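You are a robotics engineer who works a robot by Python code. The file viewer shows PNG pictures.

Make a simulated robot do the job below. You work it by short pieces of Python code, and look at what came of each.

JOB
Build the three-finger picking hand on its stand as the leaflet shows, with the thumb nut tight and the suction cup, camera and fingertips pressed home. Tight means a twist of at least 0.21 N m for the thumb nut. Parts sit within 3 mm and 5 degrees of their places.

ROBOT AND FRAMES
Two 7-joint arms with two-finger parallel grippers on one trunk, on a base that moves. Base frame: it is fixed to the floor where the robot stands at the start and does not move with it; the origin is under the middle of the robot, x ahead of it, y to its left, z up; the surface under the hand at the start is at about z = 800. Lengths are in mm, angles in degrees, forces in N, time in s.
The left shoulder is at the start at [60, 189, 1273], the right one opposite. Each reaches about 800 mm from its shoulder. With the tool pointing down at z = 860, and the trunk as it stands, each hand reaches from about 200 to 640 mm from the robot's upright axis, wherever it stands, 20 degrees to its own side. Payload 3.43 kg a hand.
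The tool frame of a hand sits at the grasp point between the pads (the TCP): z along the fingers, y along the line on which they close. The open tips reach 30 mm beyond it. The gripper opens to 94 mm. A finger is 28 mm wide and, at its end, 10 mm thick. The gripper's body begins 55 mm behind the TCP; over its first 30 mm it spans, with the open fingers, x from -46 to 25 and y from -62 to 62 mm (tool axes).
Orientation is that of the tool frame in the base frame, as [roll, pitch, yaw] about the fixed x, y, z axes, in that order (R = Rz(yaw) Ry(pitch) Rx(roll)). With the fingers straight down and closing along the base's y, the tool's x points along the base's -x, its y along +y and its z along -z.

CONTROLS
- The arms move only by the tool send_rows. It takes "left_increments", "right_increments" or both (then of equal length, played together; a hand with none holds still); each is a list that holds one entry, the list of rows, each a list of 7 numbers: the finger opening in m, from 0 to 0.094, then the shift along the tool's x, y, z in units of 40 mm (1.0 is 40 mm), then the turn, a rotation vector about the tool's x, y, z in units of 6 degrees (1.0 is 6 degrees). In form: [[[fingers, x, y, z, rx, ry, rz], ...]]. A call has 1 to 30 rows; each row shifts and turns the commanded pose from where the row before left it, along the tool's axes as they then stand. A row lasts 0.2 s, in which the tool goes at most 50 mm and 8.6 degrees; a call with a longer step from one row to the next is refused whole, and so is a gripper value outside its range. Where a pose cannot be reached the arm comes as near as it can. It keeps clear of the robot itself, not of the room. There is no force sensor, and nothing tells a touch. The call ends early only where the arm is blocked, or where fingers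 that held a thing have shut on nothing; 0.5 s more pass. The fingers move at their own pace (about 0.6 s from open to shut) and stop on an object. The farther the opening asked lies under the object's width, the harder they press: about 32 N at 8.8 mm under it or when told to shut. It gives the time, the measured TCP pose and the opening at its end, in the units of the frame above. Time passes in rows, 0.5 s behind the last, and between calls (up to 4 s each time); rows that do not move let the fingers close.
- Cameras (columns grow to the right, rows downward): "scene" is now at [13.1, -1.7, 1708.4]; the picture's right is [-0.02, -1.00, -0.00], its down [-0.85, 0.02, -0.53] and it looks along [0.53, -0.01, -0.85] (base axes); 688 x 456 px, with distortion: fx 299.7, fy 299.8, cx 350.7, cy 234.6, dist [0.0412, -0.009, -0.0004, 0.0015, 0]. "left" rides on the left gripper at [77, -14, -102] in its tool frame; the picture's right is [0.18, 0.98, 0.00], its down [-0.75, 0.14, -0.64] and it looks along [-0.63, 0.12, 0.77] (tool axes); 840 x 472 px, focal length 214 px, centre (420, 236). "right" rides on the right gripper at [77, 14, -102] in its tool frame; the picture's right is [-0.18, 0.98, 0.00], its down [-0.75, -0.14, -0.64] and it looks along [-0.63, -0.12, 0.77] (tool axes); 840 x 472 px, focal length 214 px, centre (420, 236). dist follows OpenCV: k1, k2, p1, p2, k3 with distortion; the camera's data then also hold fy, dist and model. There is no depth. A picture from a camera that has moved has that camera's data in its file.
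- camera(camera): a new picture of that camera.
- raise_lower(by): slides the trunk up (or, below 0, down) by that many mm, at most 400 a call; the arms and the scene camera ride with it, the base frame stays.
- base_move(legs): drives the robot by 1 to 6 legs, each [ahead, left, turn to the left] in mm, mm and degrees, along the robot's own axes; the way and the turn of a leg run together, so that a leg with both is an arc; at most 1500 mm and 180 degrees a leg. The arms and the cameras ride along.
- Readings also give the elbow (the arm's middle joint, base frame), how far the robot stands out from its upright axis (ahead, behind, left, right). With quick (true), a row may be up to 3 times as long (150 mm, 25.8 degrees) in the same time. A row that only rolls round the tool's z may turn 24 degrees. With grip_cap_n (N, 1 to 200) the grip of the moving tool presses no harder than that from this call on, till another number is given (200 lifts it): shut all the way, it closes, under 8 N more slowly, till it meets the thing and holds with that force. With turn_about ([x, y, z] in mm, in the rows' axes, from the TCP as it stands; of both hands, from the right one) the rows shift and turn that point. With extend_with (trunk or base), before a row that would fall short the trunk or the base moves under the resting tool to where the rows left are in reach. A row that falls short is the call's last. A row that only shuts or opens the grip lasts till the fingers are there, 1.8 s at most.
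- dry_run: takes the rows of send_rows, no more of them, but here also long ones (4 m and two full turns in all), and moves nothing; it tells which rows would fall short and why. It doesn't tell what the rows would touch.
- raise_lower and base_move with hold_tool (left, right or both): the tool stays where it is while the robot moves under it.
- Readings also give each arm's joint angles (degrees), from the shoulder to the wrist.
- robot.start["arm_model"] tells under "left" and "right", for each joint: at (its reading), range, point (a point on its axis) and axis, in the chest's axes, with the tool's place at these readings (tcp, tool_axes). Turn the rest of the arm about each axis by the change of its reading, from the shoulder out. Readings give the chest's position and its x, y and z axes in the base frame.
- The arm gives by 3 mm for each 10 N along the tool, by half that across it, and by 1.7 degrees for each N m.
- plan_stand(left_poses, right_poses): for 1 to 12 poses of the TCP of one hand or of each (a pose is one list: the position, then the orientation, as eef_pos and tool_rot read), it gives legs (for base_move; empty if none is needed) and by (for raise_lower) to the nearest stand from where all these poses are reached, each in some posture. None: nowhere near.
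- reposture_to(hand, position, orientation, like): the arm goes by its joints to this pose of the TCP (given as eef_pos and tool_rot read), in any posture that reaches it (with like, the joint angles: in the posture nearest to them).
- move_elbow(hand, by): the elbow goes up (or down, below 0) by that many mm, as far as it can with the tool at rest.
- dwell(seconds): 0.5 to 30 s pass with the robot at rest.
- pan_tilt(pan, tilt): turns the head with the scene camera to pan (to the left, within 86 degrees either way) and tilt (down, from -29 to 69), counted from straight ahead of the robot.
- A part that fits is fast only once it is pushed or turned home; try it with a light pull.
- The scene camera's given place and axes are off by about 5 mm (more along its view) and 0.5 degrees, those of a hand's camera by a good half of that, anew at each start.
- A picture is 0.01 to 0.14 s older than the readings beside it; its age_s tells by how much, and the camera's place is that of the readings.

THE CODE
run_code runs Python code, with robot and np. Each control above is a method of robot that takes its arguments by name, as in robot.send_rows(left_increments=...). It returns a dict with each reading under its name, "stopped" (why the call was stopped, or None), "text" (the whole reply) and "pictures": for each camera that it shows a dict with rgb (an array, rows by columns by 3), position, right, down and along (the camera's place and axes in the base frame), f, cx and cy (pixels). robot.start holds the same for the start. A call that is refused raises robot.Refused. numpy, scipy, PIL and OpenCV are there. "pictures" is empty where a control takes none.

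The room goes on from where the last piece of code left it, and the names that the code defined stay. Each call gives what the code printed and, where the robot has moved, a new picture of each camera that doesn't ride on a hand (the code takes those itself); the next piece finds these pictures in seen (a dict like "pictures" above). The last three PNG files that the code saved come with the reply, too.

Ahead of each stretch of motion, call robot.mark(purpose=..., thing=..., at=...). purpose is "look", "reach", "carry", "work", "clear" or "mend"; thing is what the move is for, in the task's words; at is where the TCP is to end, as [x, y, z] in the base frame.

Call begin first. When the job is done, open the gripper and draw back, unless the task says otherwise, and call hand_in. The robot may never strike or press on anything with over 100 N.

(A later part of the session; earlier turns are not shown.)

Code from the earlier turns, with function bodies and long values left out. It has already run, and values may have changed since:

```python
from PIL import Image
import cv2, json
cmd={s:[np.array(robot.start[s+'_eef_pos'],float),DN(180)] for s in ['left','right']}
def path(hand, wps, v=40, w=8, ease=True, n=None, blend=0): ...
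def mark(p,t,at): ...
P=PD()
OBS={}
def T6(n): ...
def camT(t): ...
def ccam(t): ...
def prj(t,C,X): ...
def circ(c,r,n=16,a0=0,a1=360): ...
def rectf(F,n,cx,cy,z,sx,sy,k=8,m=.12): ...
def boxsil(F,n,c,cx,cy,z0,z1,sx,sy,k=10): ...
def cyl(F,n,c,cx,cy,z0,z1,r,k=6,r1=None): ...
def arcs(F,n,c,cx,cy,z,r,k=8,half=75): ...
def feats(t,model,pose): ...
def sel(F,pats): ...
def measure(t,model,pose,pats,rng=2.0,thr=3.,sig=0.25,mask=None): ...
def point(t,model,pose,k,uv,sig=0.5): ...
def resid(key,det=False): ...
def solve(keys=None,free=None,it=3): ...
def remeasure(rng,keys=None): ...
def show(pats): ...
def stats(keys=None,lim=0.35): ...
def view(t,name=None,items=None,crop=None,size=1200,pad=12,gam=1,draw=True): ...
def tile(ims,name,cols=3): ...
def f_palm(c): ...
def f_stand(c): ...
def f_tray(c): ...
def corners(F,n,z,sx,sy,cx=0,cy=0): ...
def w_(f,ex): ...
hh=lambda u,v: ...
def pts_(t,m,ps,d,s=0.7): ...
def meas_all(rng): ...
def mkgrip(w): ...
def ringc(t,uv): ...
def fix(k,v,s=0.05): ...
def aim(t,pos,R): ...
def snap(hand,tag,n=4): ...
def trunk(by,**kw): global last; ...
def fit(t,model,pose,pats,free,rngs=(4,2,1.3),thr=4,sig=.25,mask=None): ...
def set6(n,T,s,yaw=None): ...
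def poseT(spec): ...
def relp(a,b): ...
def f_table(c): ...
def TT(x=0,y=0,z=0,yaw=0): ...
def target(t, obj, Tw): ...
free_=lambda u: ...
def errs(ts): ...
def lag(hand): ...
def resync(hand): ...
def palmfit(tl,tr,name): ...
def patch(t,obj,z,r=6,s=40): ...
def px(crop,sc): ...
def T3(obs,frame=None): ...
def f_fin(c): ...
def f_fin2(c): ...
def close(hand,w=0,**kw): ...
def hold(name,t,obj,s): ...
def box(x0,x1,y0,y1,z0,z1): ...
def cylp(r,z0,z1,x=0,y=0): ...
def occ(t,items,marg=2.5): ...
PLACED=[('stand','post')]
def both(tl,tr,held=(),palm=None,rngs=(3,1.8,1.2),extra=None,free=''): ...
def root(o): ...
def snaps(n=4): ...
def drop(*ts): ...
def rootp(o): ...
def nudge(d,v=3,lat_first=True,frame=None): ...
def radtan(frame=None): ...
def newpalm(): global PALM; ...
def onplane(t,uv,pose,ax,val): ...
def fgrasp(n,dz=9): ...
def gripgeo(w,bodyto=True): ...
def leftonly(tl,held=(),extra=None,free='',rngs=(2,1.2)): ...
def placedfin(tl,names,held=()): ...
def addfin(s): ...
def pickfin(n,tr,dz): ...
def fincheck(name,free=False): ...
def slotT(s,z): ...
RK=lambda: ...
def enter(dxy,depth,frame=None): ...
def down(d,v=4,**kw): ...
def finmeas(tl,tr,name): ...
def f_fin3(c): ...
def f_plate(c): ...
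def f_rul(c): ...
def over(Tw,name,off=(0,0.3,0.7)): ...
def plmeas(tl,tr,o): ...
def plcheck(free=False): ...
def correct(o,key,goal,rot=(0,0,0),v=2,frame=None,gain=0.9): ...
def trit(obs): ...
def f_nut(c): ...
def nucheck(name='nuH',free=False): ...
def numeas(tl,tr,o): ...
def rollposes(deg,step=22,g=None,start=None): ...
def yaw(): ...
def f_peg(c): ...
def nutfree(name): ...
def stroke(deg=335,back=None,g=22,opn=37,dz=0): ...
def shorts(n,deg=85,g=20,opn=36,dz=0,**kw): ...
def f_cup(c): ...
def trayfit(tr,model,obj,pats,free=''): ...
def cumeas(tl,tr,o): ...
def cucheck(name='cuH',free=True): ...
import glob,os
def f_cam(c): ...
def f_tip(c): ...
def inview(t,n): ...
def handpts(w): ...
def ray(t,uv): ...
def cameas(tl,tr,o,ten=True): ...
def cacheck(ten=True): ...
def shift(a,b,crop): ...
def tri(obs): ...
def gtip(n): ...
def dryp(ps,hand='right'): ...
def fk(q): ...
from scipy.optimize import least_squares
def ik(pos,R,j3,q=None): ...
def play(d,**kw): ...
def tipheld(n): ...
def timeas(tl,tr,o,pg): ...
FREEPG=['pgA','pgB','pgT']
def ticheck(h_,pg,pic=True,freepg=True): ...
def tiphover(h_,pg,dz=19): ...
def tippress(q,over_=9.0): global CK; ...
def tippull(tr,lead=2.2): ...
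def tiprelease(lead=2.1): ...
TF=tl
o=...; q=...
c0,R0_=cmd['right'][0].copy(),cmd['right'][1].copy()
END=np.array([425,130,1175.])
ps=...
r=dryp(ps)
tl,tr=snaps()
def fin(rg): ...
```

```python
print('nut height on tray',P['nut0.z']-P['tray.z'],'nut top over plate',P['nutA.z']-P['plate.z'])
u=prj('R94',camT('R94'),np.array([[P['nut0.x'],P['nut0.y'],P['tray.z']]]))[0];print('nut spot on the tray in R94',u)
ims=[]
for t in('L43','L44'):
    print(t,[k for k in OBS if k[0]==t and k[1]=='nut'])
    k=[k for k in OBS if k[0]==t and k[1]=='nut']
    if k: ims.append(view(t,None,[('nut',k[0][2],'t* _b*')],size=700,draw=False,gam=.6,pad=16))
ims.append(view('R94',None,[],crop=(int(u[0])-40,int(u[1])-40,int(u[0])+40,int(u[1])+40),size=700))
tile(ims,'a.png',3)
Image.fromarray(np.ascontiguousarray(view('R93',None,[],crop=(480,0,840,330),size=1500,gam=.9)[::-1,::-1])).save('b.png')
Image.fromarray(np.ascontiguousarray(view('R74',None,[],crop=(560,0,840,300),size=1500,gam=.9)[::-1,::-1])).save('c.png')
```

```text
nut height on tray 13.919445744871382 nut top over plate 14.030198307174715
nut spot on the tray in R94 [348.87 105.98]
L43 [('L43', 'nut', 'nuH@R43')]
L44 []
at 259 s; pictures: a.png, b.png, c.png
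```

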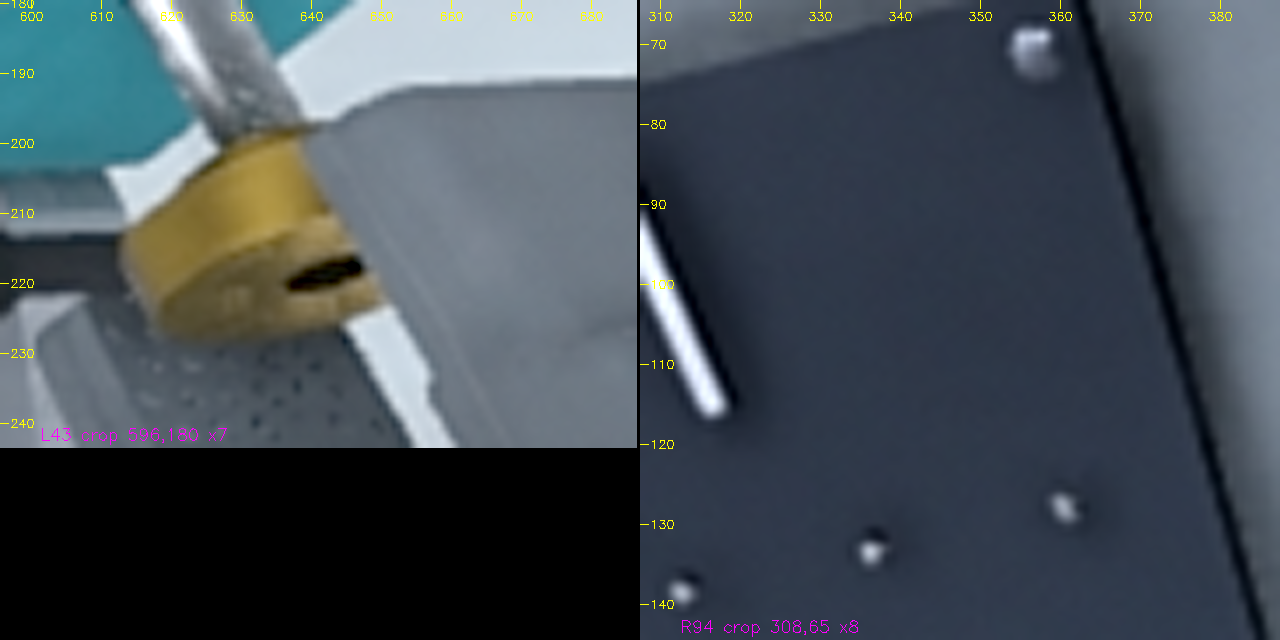

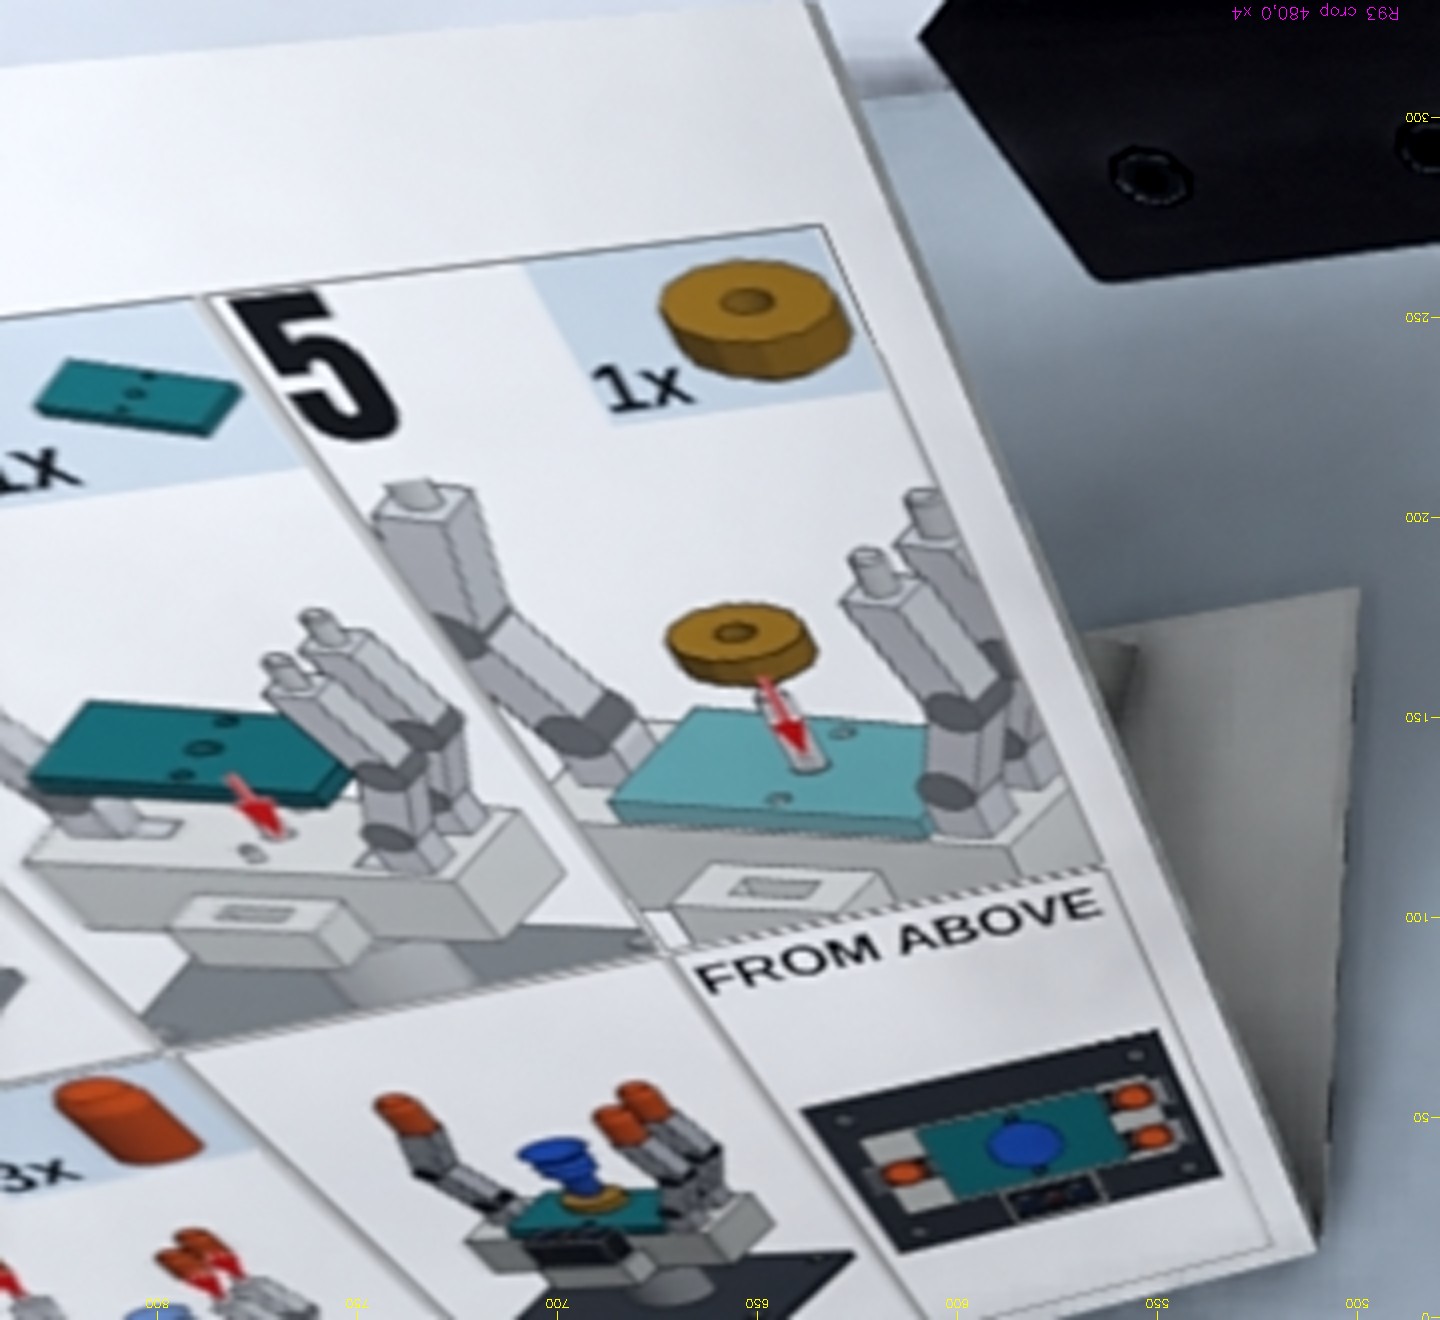

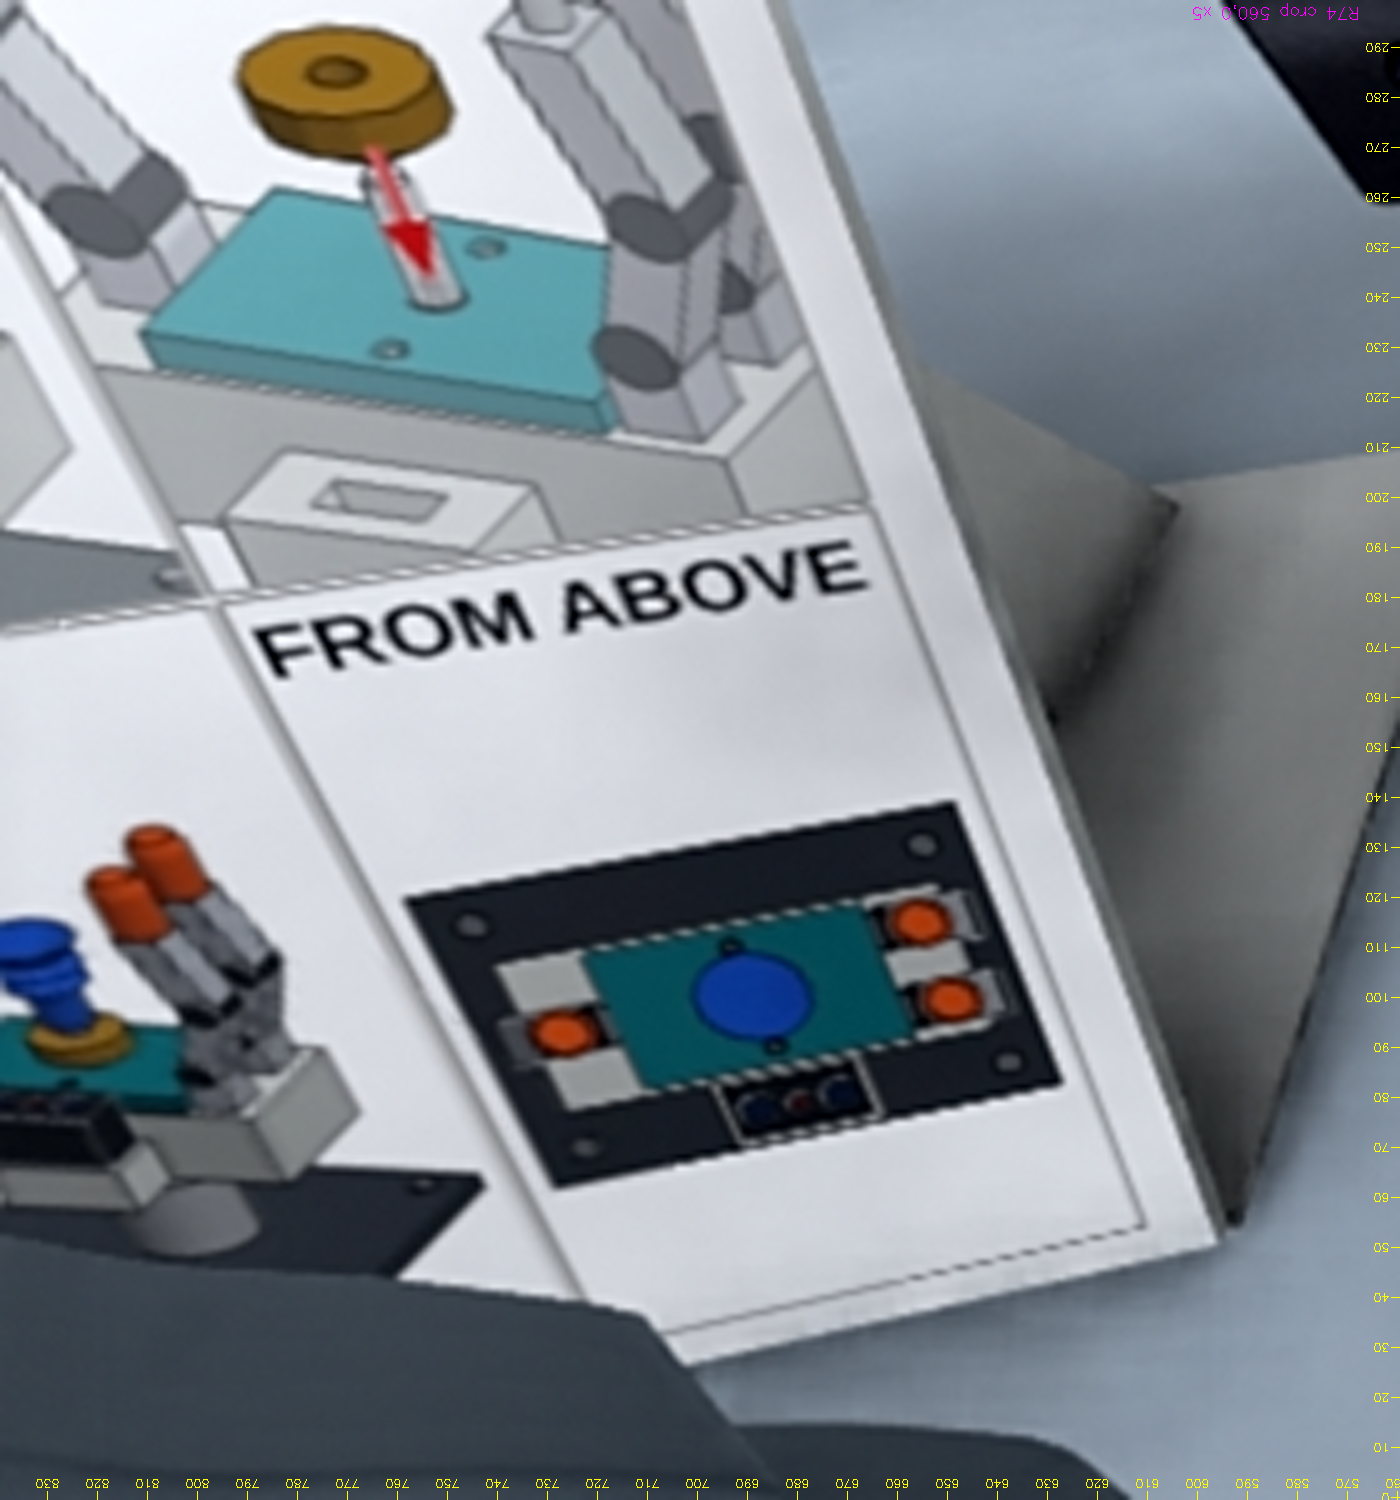

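```python
view('R74','a.png',[],crop=(740,40,840,140),size=1400,gam=.8)
view('R93','b.png',[],crop=(620,0,750,65),size=1690,gam=.8)
show('st.*')
```

```text
st.sx=110.07(0.11)  st.sy=150.07(0.14)  st.th=4.14(0.22)  st.fz=52.61(0.37)  st.fr=27.73(0.18)  st.ft=6.00(3.00)  st.pr=4.00(0.50)  st.pz=124.06(0.70)  st.pin=18.39(0.57)  st.pinh=8.32(1.10)  st.cr=16.00(-1.00)
at 259 s; pictures: a.png, b.png
```

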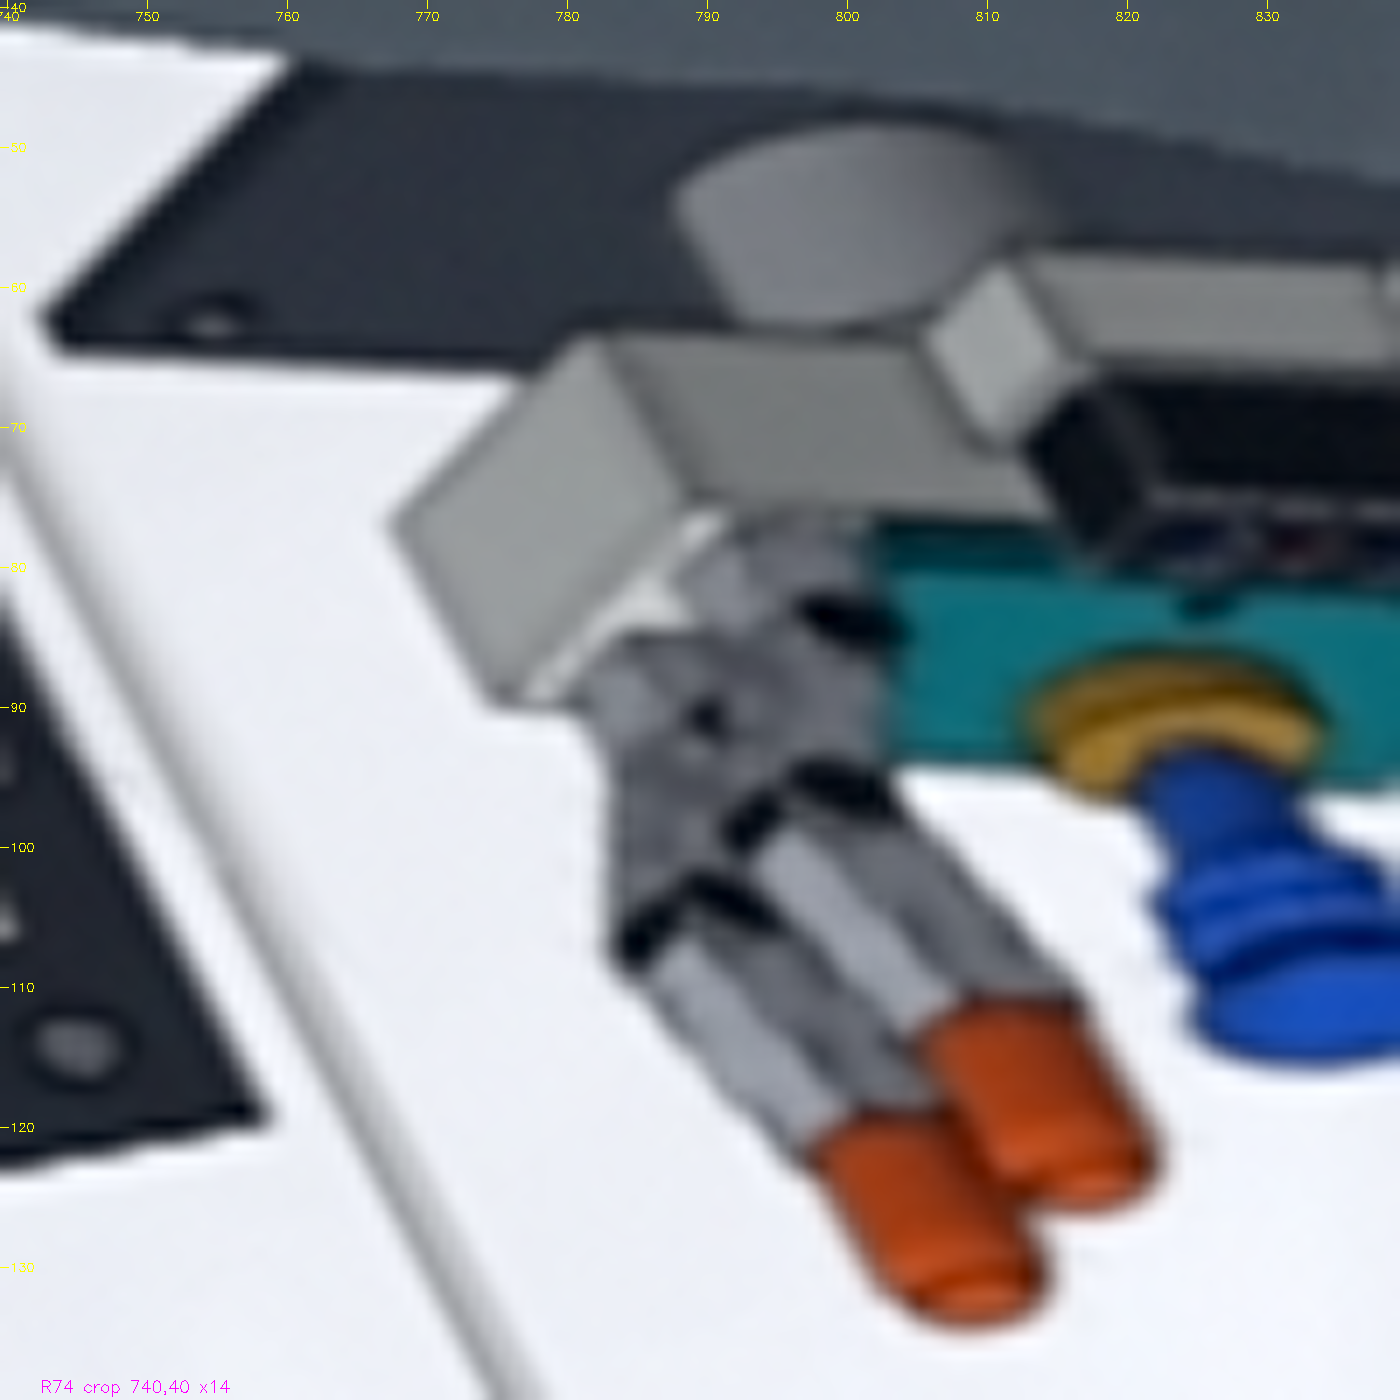

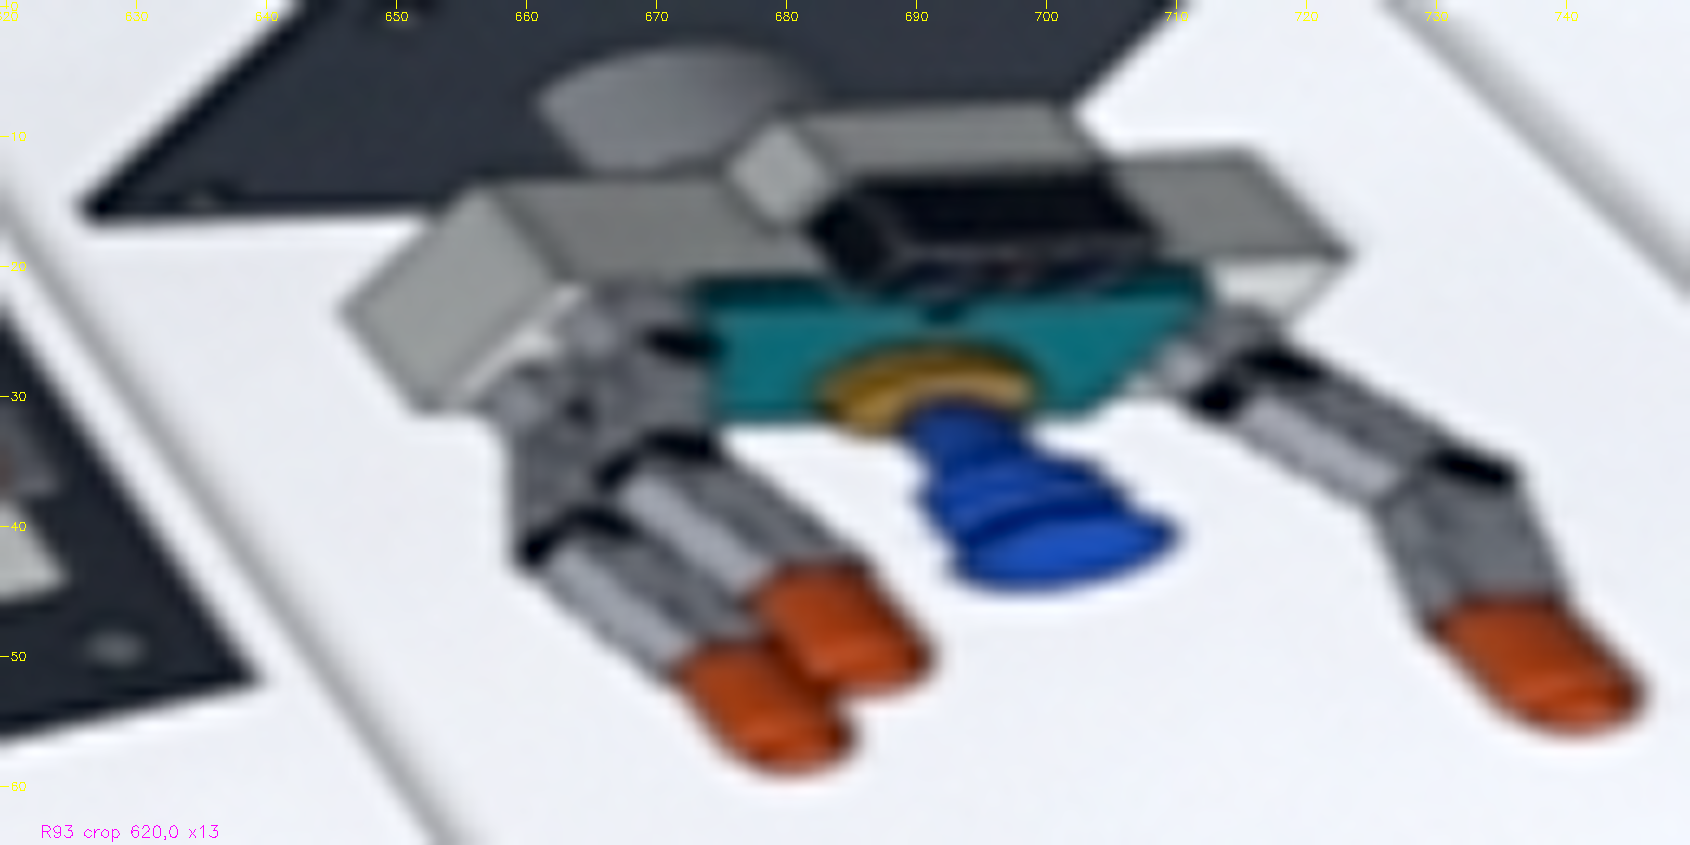

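```python
CORR={'R93':((620,0,750,65),13,[((28,-62,53),(338,313)),((28,-62,89),(415,410)),((-28,-62,53),(485,183)),((-28,-62,89),(565,280)),((-28,62,53),(1250,148)),((-28,62,89),(1358,252)),((-54,-22,53),(785,112)),((-54,22,53),(1065,100)),((55,-75,0),(88,226)),((26,39,97),(1095,419)),((-19,0,97),(946,313)),((-15,-53,193),(843,630)),((15,-53,193),(765,705)),((0,53,193),(1538,666))]),
'R74':((740,40,840,140),14,[((28,-62,53),(386,522)),((28,-62,89),(488,708)),((-28,-62,53),(590,332)),((-28,-62,89),(690,505)),((-54,-22,53),(1005,246)),((-54,-22,75),(1072,360)),((-28,-22,53),(922,340)),((-54,22,53),(1375,262)),((55,-75,0),(55,355)),((-19,0,97),(1206,606)),((-15,-53,193),(1040,1103)),((15,-53,193),(932,1218))])}
for (t,(cr,sc,L)),nm in zip(CORR.items(),('a.png','b.png')):
    X=np.array([l[0] for l in L],float);U=np.array([l[1] for l in L],float)
    def pj(m,X):
        Xh=np.c_[(np.atleast_2d(X)-[0,0,110])/100,np.ones(len(np.atleast_2d(X)))];q=Xh@np.r_[m,1].reshape(3,4).T;return q[:,:2]/q[:,2:]
    A=np.linalg.lstsq(np.c_[(X-[0,0,110])/100,np.ones(len(X))],U,rcond=None)[0]
    s=least_squares(lambda m:(pj(m,X)-U).ravel(),np.r_[A.T.ravel(),0,0,0]);print(t,'rms zoomed px',np.sqrt(np.mean(s.fun**2)),'px per mm',pj(s.x,[0,0,141])-pj(s.x,[0,0,140]))
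    im=view(t,None,[],crop=cr,size=sc*max(cr[2]-cr[0],cr[3]-cr[1]),gam=.8)
    for z,r_,col in((102.2,14.8,(255,0,0)),(111,14.8,(255,0,0)),(116.6,8,(0,255,0)),(157.3,16,(0,255,0))):
        cv2.polylines(im,[(pj(s.x,circ([0,0,z],r_,48))*16).astype(np.int32)],True,col,1,cv2.LINE_AA,4)
    cv2.polylines(im,[(pj(s.x,np.array([[-26,-39,97],[26,-39,97],[26,39,97],[-26,39,97.]]))*16).astype(np.int32)],True,(255,255,0),1,cv2.LINE_AA,4)
    for x,y in((-15,-53),(15,-53),(0,53)):
        for z,r_ in((179,9),(203,9),(209,4)): cv2.polylines(im,[(pj(s.x,circ([x,y,z],r_,32))*16).astype(np.int32)],True,(255,255,0),1,cv2.LINE_AA,4)
    Image.fromarray(im).save(nm)
```

```text
R93 rms zoomed px 2.6083318372598074 px per mm [[2.72 3.17]]
R74 rms zoomed px 2.6272286101646793 px per mm [[3.34 5.44]]
at 259 s; pictures: a.png, b.png
```

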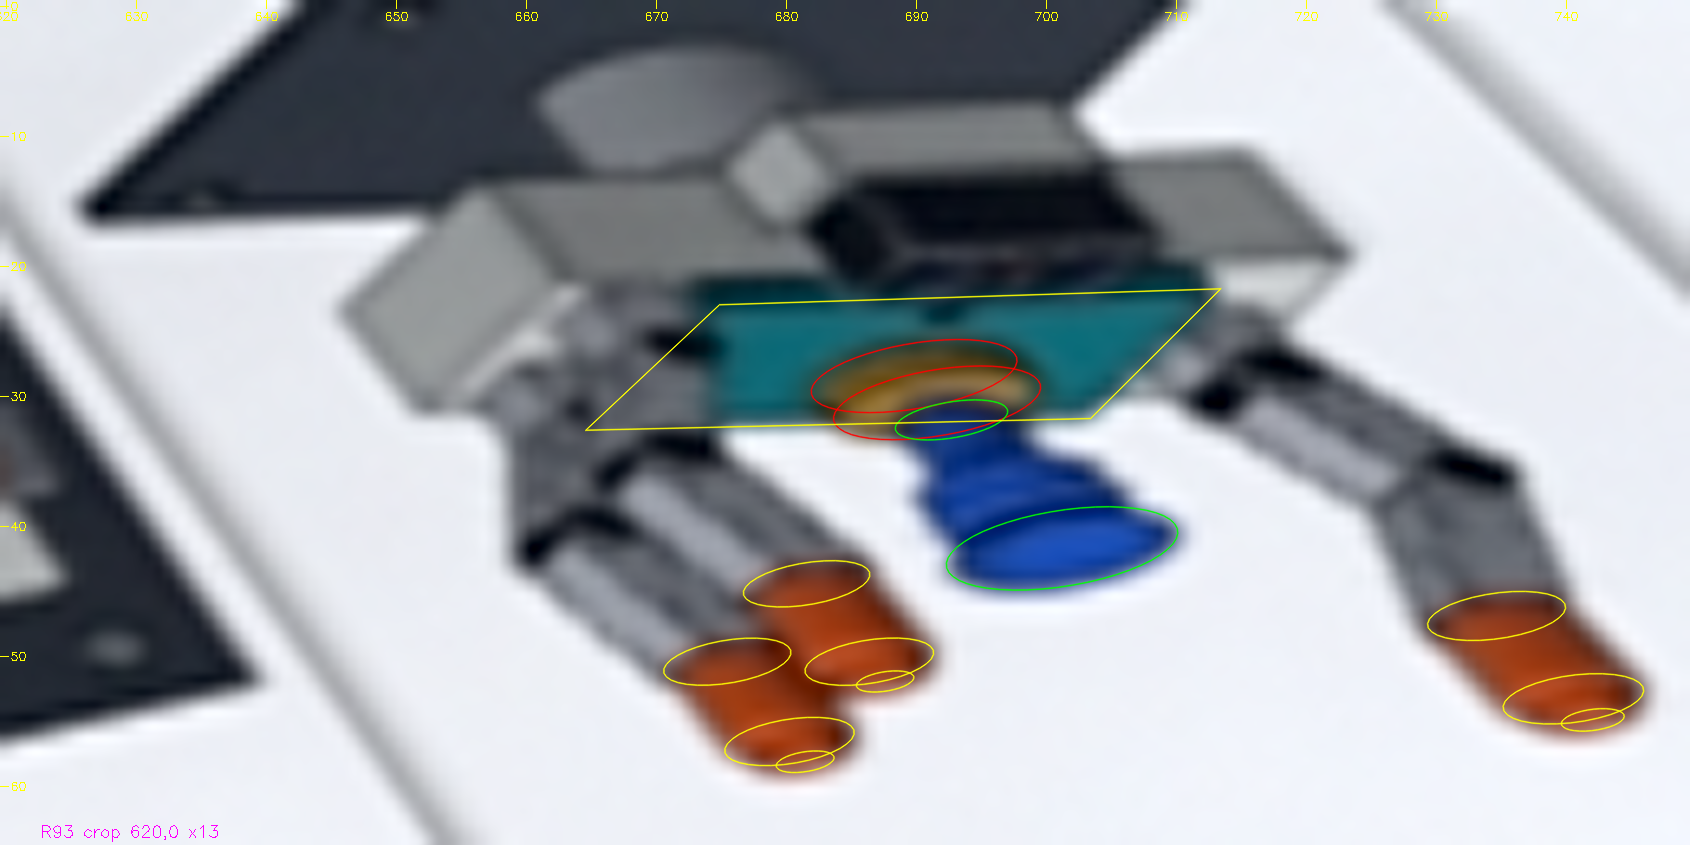

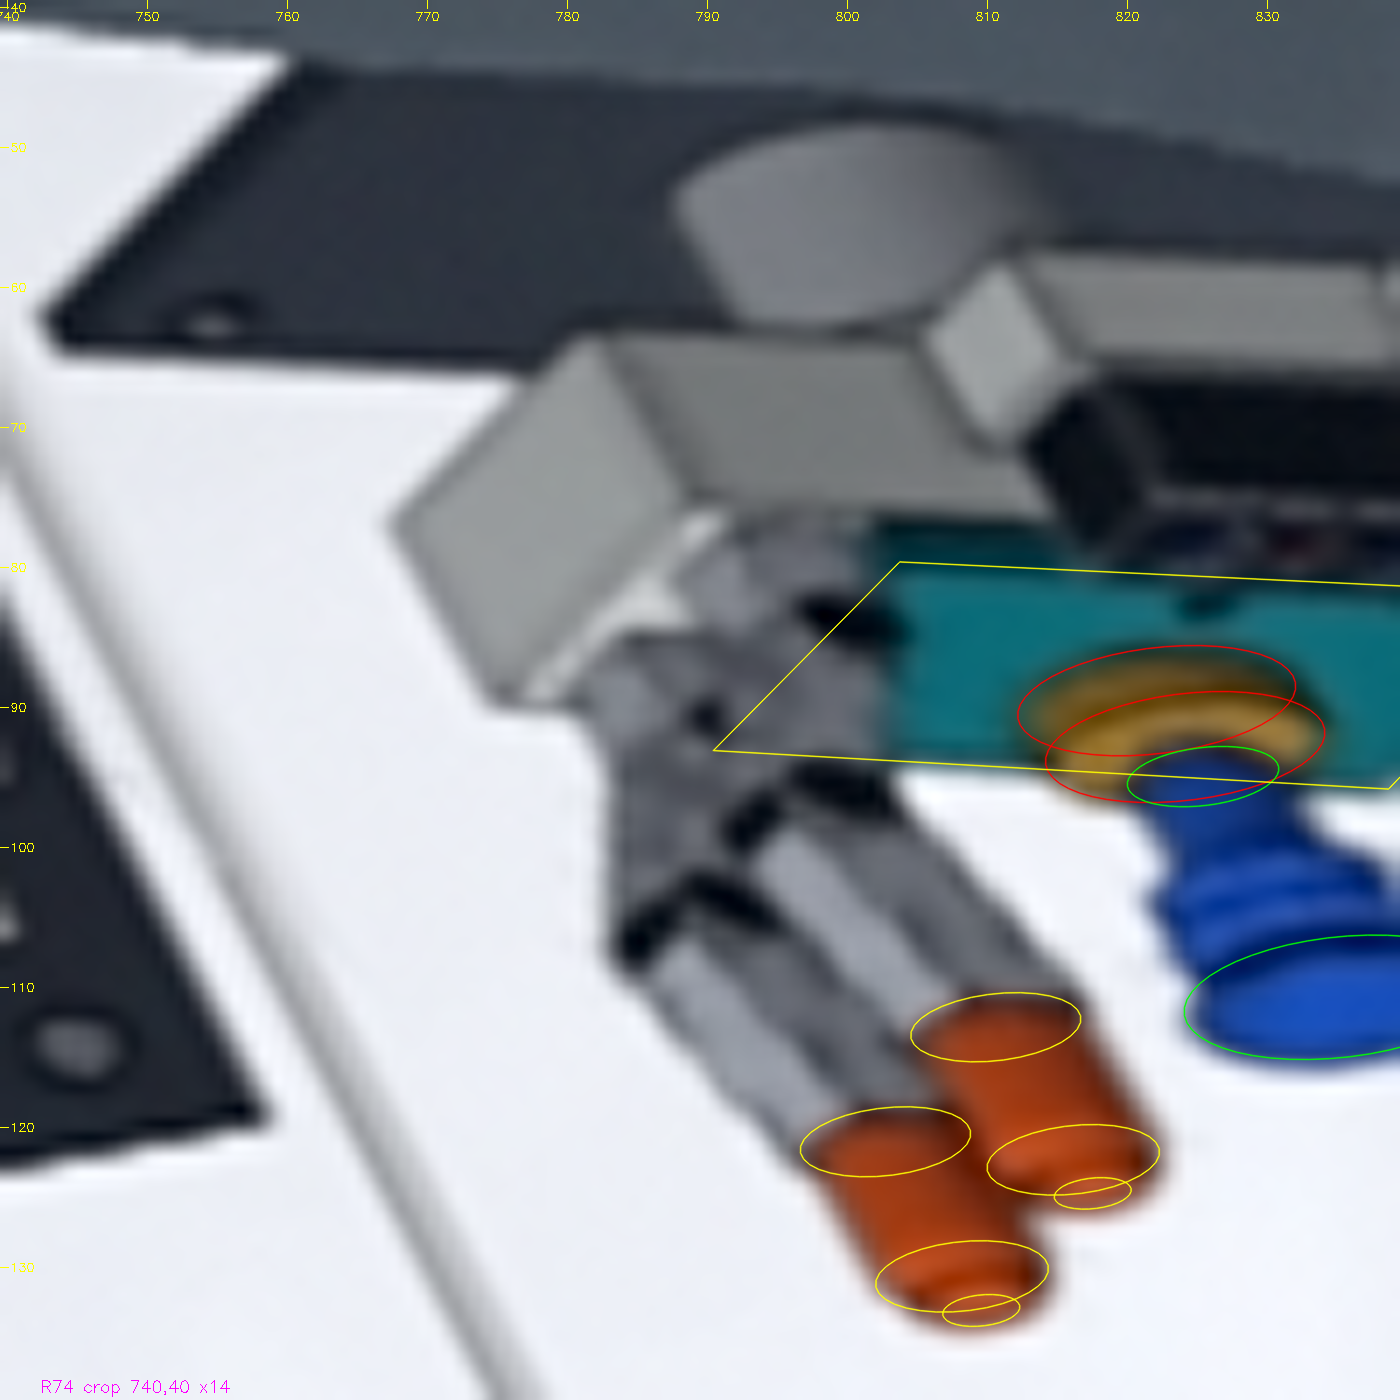

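Request:
hand_in()

```text
Handed in.
```

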